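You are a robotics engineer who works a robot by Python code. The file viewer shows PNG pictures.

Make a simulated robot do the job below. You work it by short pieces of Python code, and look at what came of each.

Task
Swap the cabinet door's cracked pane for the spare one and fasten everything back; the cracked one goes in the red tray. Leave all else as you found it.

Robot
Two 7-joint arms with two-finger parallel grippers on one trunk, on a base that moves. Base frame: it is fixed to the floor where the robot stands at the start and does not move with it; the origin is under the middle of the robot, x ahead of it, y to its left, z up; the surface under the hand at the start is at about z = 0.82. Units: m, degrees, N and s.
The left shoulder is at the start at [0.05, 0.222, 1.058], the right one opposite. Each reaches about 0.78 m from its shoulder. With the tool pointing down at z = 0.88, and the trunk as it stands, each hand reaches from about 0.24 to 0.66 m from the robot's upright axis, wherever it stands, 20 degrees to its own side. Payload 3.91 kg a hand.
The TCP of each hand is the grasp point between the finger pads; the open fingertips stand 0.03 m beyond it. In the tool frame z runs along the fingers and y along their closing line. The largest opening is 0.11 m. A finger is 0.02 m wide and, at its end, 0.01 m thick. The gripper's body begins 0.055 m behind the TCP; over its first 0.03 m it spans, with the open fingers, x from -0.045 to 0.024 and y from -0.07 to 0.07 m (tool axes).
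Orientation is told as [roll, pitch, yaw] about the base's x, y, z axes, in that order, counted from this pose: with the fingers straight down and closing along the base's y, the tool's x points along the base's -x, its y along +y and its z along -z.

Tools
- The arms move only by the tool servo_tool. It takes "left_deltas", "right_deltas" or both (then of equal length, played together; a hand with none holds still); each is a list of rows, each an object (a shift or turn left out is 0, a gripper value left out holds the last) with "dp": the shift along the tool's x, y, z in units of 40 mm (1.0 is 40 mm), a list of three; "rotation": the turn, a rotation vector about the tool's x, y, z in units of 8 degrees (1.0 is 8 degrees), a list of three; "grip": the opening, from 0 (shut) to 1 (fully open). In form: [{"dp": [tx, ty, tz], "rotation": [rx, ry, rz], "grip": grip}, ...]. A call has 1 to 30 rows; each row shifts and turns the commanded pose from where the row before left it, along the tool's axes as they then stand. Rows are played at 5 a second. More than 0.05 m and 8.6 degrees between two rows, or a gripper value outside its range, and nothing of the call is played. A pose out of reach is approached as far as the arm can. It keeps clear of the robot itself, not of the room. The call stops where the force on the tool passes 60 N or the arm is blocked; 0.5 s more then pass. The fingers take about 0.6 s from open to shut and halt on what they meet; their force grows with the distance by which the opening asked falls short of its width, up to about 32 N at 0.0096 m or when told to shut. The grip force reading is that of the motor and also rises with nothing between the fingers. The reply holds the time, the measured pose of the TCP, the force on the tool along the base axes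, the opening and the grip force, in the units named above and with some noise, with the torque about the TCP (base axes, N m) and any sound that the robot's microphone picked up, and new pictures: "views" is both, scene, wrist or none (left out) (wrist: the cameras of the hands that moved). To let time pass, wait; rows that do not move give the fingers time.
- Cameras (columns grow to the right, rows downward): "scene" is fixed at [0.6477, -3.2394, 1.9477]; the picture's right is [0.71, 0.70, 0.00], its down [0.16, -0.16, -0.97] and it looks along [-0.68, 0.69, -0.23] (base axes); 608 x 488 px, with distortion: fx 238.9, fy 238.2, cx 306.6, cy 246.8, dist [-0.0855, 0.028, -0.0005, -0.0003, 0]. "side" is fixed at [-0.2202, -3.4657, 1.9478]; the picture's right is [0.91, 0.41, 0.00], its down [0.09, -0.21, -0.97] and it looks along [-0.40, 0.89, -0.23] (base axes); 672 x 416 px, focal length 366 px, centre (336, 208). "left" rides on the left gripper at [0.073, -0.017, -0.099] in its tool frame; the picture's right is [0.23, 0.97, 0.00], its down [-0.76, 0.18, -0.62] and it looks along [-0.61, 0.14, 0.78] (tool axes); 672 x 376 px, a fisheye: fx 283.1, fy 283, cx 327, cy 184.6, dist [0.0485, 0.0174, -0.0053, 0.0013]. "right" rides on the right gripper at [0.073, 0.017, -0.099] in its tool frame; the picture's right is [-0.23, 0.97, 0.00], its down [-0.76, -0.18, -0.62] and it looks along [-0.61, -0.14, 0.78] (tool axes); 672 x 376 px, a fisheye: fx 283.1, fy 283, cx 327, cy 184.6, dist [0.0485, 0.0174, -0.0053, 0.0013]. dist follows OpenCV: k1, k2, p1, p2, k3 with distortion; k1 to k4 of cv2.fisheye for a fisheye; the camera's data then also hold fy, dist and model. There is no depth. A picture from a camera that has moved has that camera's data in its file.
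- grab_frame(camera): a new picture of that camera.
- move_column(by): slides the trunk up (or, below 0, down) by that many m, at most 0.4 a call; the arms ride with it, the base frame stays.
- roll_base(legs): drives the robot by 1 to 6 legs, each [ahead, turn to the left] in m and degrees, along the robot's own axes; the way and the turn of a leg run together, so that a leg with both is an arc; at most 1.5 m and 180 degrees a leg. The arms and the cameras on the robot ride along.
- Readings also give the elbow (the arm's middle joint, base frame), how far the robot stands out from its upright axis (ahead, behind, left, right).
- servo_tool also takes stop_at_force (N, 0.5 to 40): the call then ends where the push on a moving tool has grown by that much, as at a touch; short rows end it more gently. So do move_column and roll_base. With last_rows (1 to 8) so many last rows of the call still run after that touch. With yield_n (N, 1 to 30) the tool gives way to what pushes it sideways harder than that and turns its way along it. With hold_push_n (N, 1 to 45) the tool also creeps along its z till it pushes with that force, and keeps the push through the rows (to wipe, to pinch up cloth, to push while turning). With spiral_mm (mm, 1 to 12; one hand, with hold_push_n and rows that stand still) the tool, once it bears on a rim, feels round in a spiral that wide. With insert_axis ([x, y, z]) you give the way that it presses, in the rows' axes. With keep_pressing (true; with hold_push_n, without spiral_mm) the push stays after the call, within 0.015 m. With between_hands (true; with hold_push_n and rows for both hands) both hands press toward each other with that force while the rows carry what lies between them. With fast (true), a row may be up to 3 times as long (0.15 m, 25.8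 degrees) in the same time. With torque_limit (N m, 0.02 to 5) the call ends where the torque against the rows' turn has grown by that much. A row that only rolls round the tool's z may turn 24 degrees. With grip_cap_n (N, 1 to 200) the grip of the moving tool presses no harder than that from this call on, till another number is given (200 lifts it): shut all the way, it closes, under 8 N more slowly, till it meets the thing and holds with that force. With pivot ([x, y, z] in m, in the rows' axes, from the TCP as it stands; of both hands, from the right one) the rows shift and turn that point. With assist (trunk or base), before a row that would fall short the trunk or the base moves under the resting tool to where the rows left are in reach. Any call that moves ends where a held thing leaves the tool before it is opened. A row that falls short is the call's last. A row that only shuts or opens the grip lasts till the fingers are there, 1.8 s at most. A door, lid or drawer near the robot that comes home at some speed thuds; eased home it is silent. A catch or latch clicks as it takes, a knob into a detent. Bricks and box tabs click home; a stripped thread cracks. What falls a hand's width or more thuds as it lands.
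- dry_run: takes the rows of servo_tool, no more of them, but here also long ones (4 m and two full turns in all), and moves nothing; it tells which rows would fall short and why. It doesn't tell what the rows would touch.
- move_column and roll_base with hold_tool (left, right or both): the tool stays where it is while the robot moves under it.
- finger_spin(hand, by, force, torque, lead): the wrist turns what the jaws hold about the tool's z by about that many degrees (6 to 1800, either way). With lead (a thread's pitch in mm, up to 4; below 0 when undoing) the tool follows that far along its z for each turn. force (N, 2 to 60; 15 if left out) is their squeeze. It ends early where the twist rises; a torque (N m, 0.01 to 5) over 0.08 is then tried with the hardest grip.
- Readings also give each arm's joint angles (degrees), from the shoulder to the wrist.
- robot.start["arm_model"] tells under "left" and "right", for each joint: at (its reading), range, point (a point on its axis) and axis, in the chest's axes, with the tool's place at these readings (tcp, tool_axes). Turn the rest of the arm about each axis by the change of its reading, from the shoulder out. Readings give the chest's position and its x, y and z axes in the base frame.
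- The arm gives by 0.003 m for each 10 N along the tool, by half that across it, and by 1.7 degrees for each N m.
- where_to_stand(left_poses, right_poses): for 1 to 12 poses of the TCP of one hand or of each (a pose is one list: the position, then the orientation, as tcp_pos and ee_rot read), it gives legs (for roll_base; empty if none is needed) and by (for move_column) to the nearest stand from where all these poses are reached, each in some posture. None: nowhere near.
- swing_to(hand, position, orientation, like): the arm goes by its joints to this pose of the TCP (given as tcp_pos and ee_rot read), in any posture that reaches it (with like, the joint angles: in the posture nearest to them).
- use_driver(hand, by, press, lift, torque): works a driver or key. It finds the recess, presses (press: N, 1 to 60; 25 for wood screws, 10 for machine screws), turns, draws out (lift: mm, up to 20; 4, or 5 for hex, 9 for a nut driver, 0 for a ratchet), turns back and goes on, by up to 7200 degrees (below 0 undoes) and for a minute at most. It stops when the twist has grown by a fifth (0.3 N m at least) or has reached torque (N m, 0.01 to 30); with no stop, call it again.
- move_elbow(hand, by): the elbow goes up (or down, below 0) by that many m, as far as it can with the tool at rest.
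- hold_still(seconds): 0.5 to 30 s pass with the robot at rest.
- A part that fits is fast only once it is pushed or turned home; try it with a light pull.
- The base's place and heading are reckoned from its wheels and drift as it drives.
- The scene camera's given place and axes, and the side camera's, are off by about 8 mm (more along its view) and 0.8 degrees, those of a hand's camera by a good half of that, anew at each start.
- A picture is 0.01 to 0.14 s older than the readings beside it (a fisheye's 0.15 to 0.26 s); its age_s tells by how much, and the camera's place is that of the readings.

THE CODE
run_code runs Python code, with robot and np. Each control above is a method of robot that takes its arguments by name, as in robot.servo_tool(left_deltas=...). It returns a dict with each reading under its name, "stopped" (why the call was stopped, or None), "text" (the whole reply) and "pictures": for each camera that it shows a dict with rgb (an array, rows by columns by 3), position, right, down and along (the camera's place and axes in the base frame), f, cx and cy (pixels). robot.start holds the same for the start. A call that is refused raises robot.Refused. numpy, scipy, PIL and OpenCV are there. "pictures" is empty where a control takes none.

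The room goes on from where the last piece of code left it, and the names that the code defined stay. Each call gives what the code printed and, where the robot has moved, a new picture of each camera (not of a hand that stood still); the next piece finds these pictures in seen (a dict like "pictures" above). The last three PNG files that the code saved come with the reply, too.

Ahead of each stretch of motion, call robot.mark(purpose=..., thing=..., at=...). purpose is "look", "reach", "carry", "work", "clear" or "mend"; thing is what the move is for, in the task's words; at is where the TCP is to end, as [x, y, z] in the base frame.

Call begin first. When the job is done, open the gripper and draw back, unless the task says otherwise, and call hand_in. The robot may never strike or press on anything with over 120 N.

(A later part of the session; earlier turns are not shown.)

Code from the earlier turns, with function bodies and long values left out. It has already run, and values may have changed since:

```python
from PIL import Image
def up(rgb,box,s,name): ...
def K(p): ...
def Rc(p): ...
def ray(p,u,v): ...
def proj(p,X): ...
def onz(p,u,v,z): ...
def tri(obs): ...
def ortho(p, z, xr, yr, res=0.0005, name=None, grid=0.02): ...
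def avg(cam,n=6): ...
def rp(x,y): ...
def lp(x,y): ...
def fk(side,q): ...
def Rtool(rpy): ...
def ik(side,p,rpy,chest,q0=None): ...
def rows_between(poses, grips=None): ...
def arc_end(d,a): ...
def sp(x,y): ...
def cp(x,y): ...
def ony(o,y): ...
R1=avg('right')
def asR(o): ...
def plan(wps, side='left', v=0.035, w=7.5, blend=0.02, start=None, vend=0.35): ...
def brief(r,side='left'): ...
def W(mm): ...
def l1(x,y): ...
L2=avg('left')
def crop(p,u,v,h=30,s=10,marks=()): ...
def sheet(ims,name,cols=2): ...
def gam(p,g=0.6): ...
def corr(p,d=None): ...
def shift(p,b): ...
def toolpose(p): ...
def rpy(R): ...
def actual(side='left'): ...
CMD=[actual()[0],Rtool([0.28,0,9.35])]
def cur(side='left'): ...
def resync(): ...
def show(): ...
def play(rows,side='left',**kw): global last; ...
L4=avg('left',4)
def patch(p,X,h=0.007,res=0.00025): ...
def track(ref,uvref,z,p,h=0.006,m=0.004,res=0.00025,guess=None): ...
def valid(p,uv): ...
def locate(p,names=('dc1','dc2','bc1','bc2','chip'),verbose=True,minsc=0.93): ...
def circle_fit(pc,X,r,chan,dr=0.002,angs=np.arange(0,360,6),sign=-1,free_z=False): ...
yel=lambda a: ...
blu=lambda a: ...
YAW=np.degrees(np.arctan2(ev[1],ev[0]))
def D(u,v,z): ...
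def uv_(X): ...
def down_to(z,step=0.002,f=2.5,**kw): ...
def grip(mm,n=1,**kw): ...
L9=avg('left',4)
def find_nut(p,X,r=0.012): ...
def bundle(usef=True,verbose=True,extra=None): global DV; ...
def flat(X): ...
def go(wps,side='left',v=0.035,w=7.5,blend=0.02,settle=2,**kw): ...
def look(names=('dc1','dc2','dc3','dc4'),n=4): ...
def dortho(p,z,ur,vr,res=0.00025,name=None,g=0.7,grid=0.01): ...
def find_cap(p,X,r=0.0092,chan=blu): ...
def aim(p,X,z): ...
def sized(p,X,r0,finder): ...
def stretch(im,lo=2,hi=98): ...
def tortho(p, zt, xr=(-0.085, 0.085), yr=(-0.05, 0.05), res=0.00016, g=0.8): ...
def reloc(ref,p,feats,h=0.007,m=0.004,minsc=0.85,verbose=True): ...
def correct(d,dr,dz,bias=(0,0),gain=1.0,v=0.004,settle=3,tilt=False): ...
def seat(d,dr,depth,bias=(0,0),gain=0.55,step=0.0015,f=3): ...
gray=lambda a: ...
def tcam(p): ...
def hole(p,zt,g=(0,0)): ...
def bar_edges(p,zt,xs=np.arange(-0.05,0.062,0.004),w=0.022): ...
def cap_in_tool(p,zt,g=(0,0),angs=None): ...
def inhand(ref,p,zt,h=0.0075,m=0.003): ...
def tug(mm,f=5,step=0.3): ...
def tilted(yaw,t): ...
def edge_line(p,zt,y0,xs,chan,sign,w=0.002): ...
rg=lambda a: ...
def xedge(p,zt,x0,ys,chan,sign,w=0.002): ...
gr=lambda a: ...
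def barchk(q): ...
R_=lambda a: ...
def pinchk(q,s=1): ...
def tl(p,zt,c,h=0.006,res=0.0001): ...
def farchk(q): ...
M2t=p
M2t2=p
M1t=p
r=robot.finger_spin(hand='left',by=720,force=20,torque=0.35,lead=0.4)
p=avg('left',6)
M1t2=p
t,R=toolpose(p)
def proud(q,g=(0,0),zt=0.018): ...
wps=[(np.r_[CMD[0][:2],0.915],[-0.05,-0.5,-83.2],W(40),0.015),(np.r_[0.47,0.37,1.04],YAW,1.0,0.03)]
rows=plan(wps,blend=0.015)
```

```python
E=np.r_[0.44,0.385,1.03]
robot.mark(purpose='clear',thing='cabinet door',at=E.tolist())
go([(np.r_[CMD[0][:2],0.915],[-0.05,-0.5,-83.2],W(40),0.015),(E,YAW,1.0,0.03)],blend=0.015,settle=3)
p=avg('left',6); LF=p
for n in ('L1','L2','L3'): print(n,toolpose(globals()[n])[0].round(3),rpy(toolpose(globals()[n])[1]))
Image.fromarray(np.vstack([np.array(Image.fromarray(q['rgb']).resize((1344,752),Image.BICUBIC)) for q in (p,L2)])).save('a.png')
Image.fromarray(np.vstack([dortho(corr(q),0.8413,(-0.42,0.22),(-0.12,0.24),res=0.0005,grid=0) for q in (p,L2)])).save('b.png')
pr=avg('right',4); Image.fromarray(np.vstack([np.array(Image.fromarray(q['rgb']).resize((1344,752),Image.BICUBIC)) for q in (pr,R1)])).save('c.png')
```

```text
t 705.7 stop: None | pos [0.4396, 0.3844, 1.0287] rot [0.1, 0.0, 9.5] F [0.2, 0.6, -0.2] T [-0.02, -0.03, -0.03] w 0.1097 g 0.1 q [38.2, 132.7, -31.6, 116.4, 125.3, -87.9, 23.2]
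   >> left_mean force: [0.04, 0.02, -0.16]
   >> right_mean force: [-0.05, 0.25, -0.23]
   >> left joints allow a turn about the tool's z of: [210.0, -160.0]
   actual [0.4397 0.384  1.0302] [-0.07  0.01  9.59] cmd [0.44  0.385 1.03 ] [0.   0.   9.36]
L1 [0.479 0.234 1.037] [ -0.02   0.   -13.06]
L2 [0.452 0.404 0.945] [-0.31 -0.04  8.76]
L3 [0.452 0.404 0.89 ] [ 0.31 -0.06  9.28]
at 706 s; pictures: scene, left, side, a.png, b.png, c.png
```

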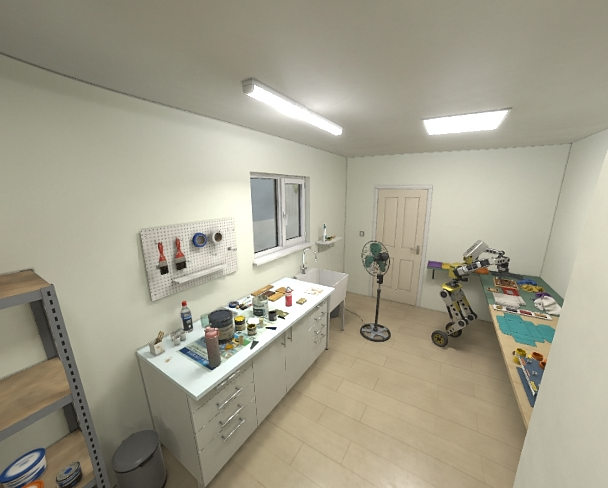

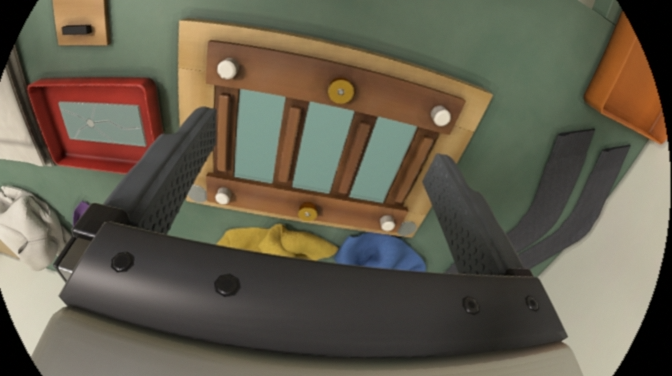

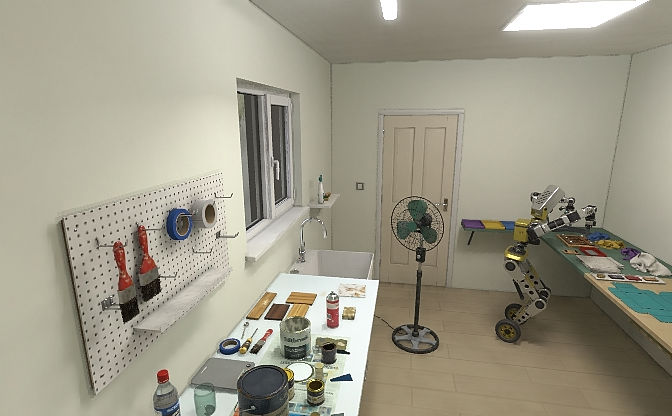

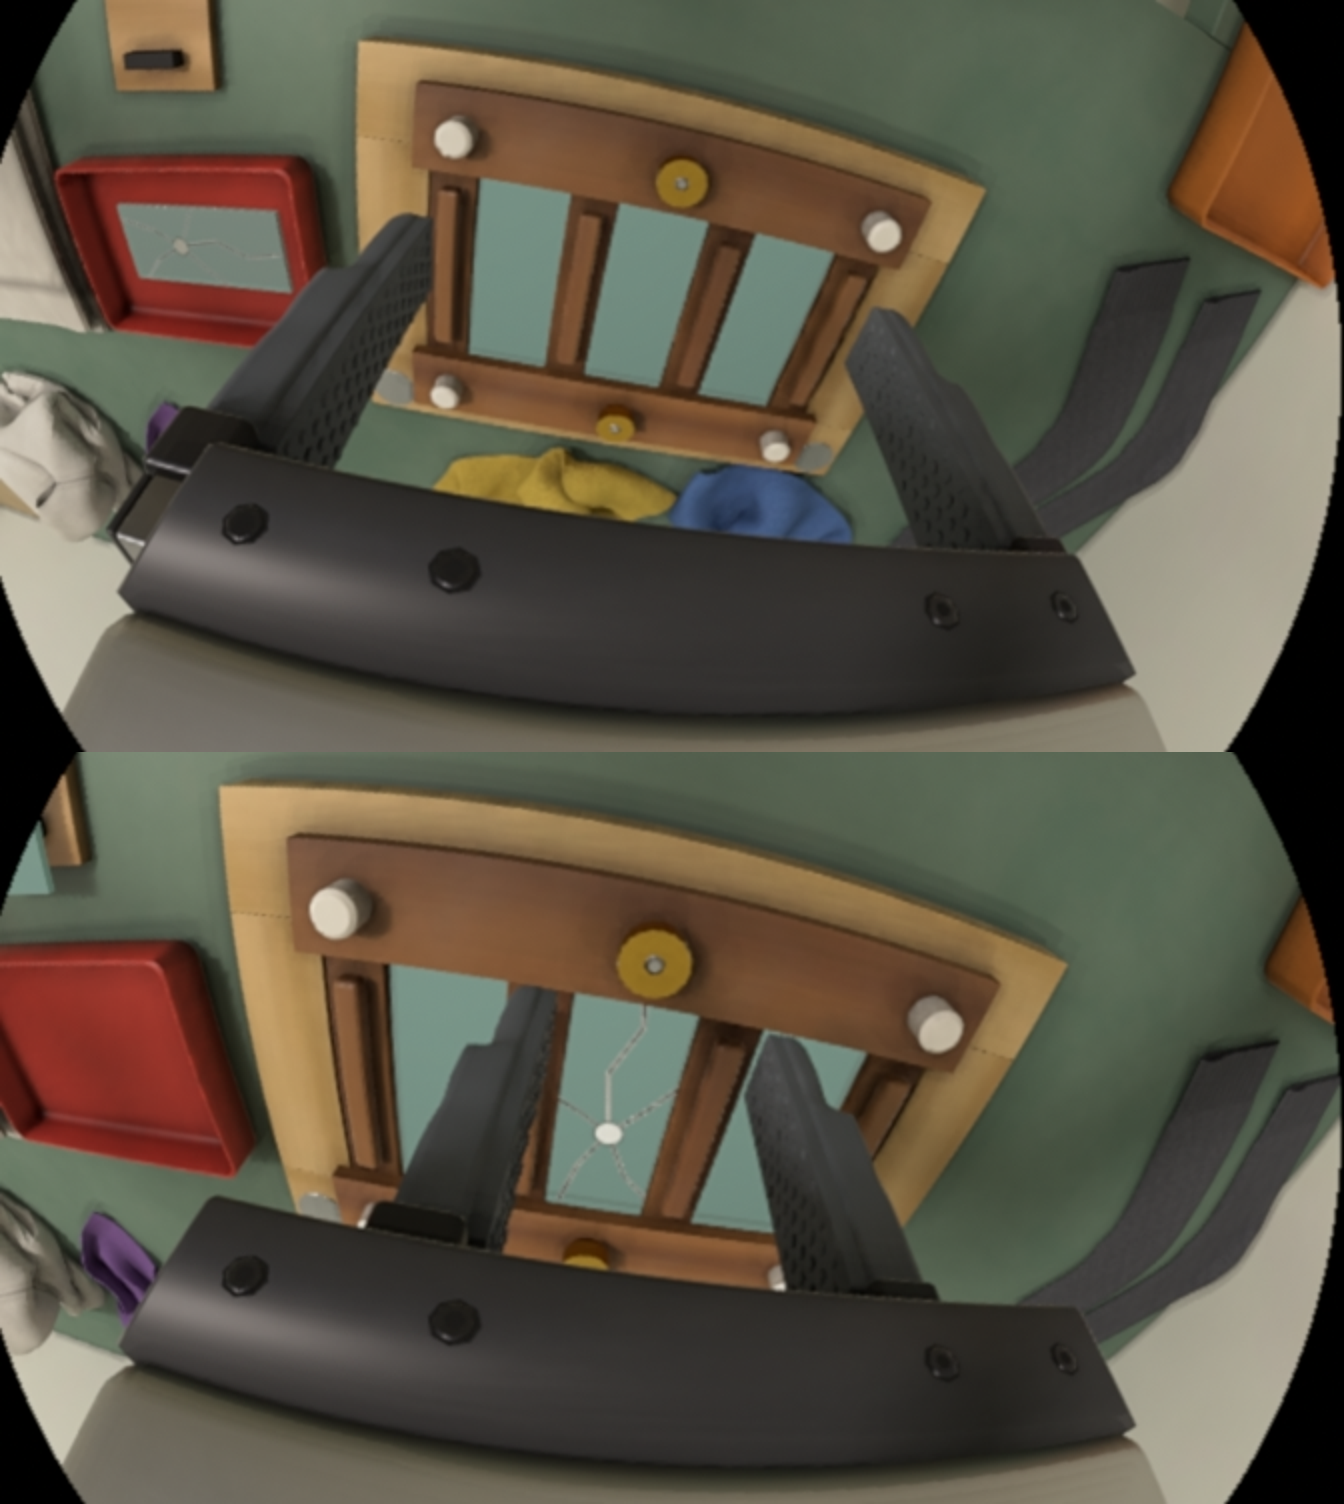

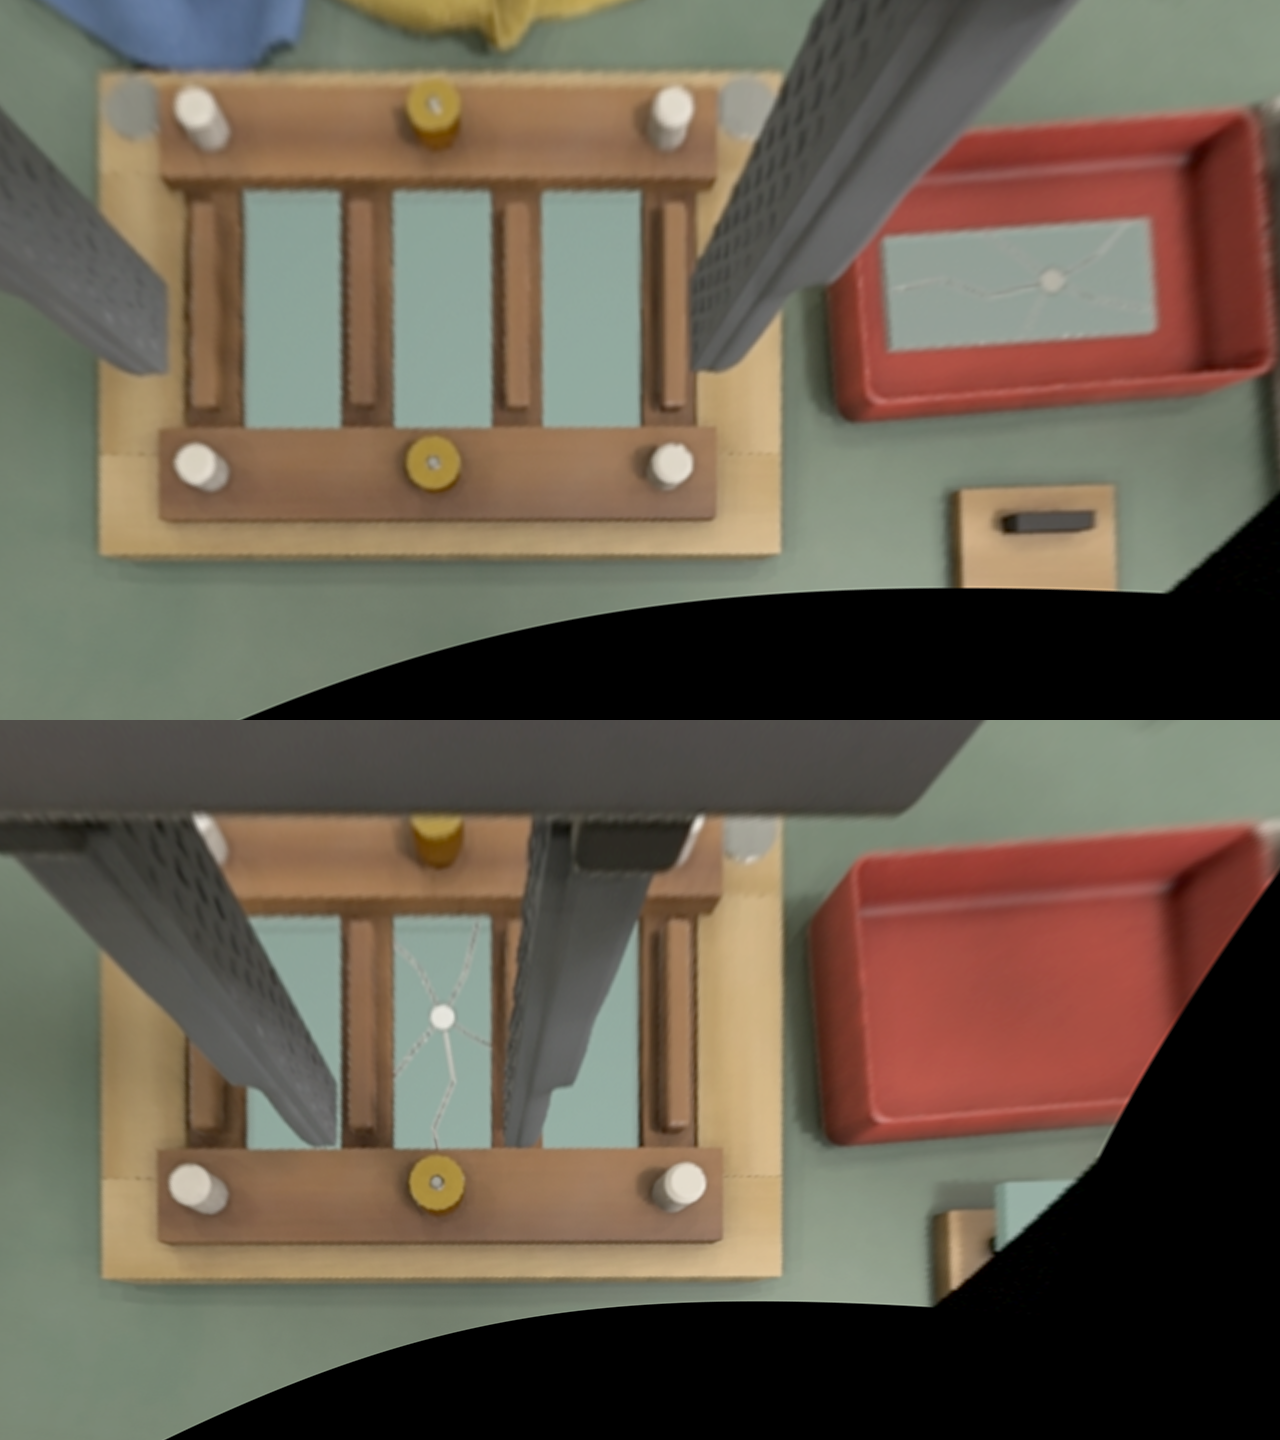

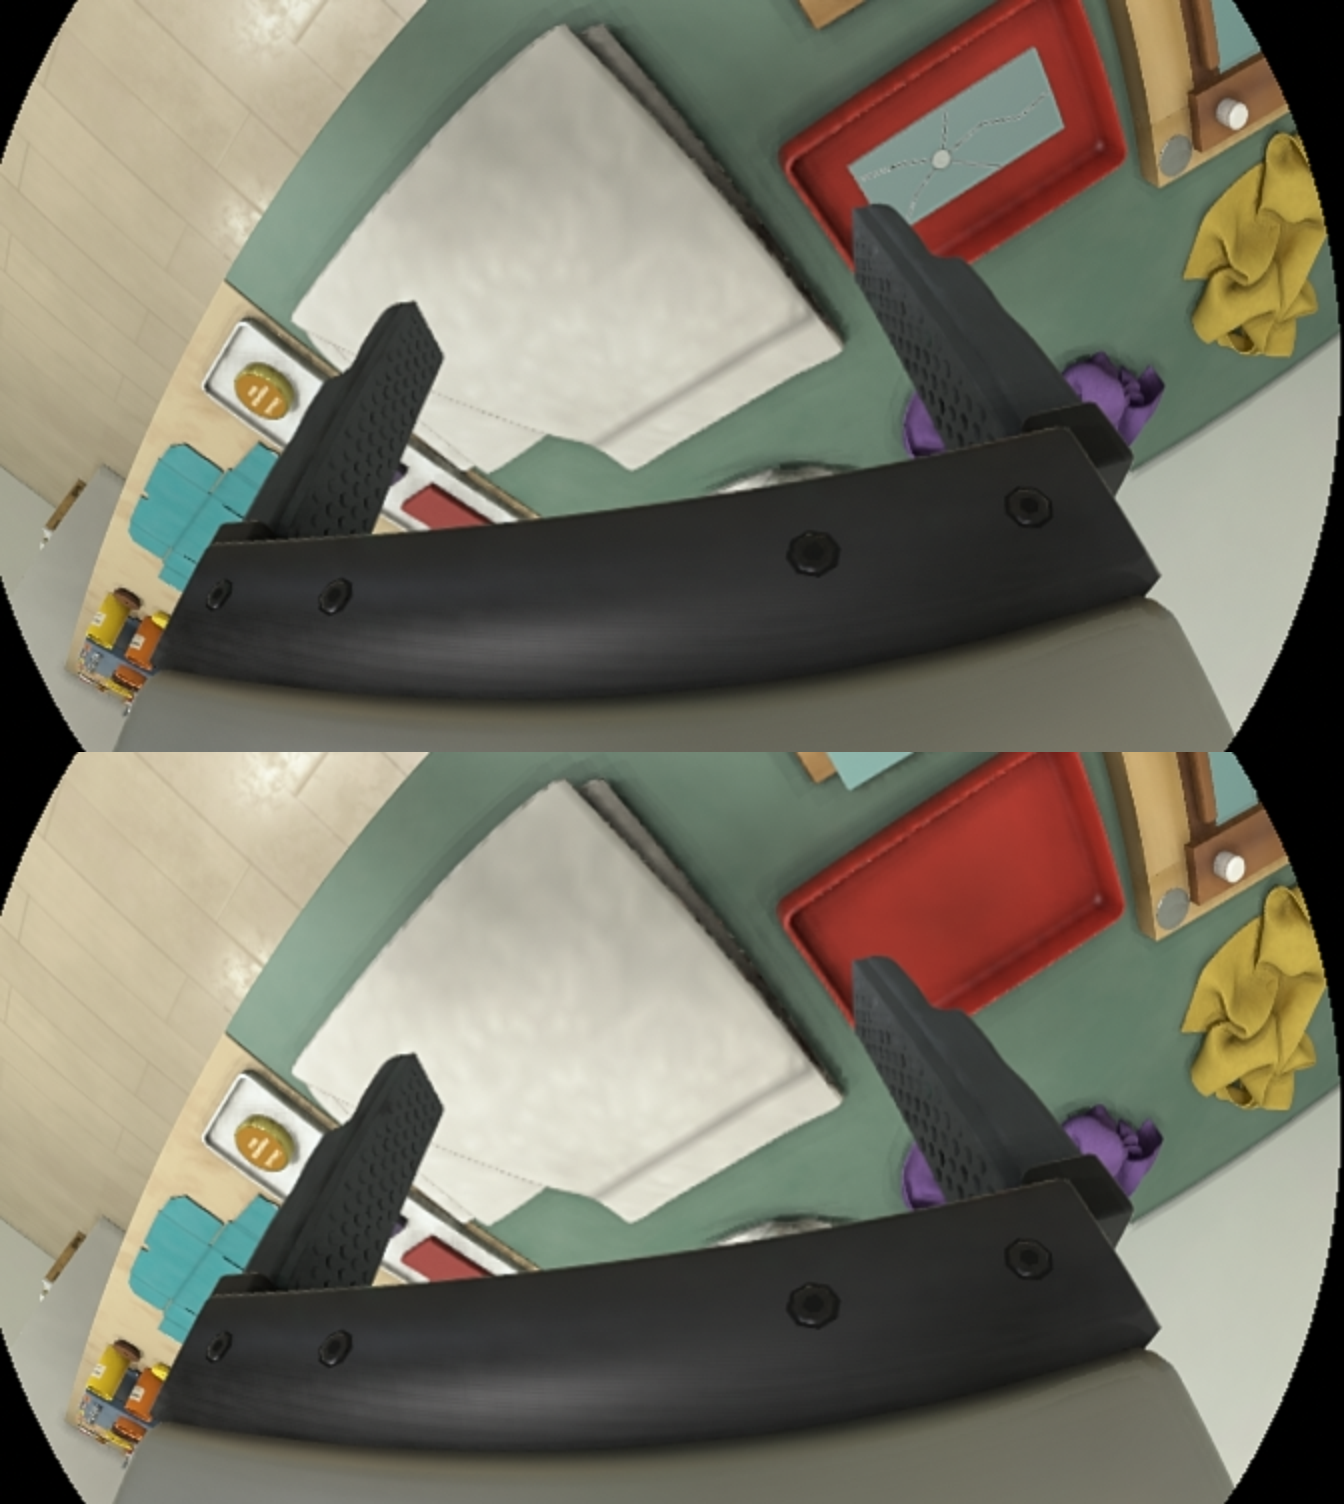

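Request:
hand_in()

```text
Handed in.
```

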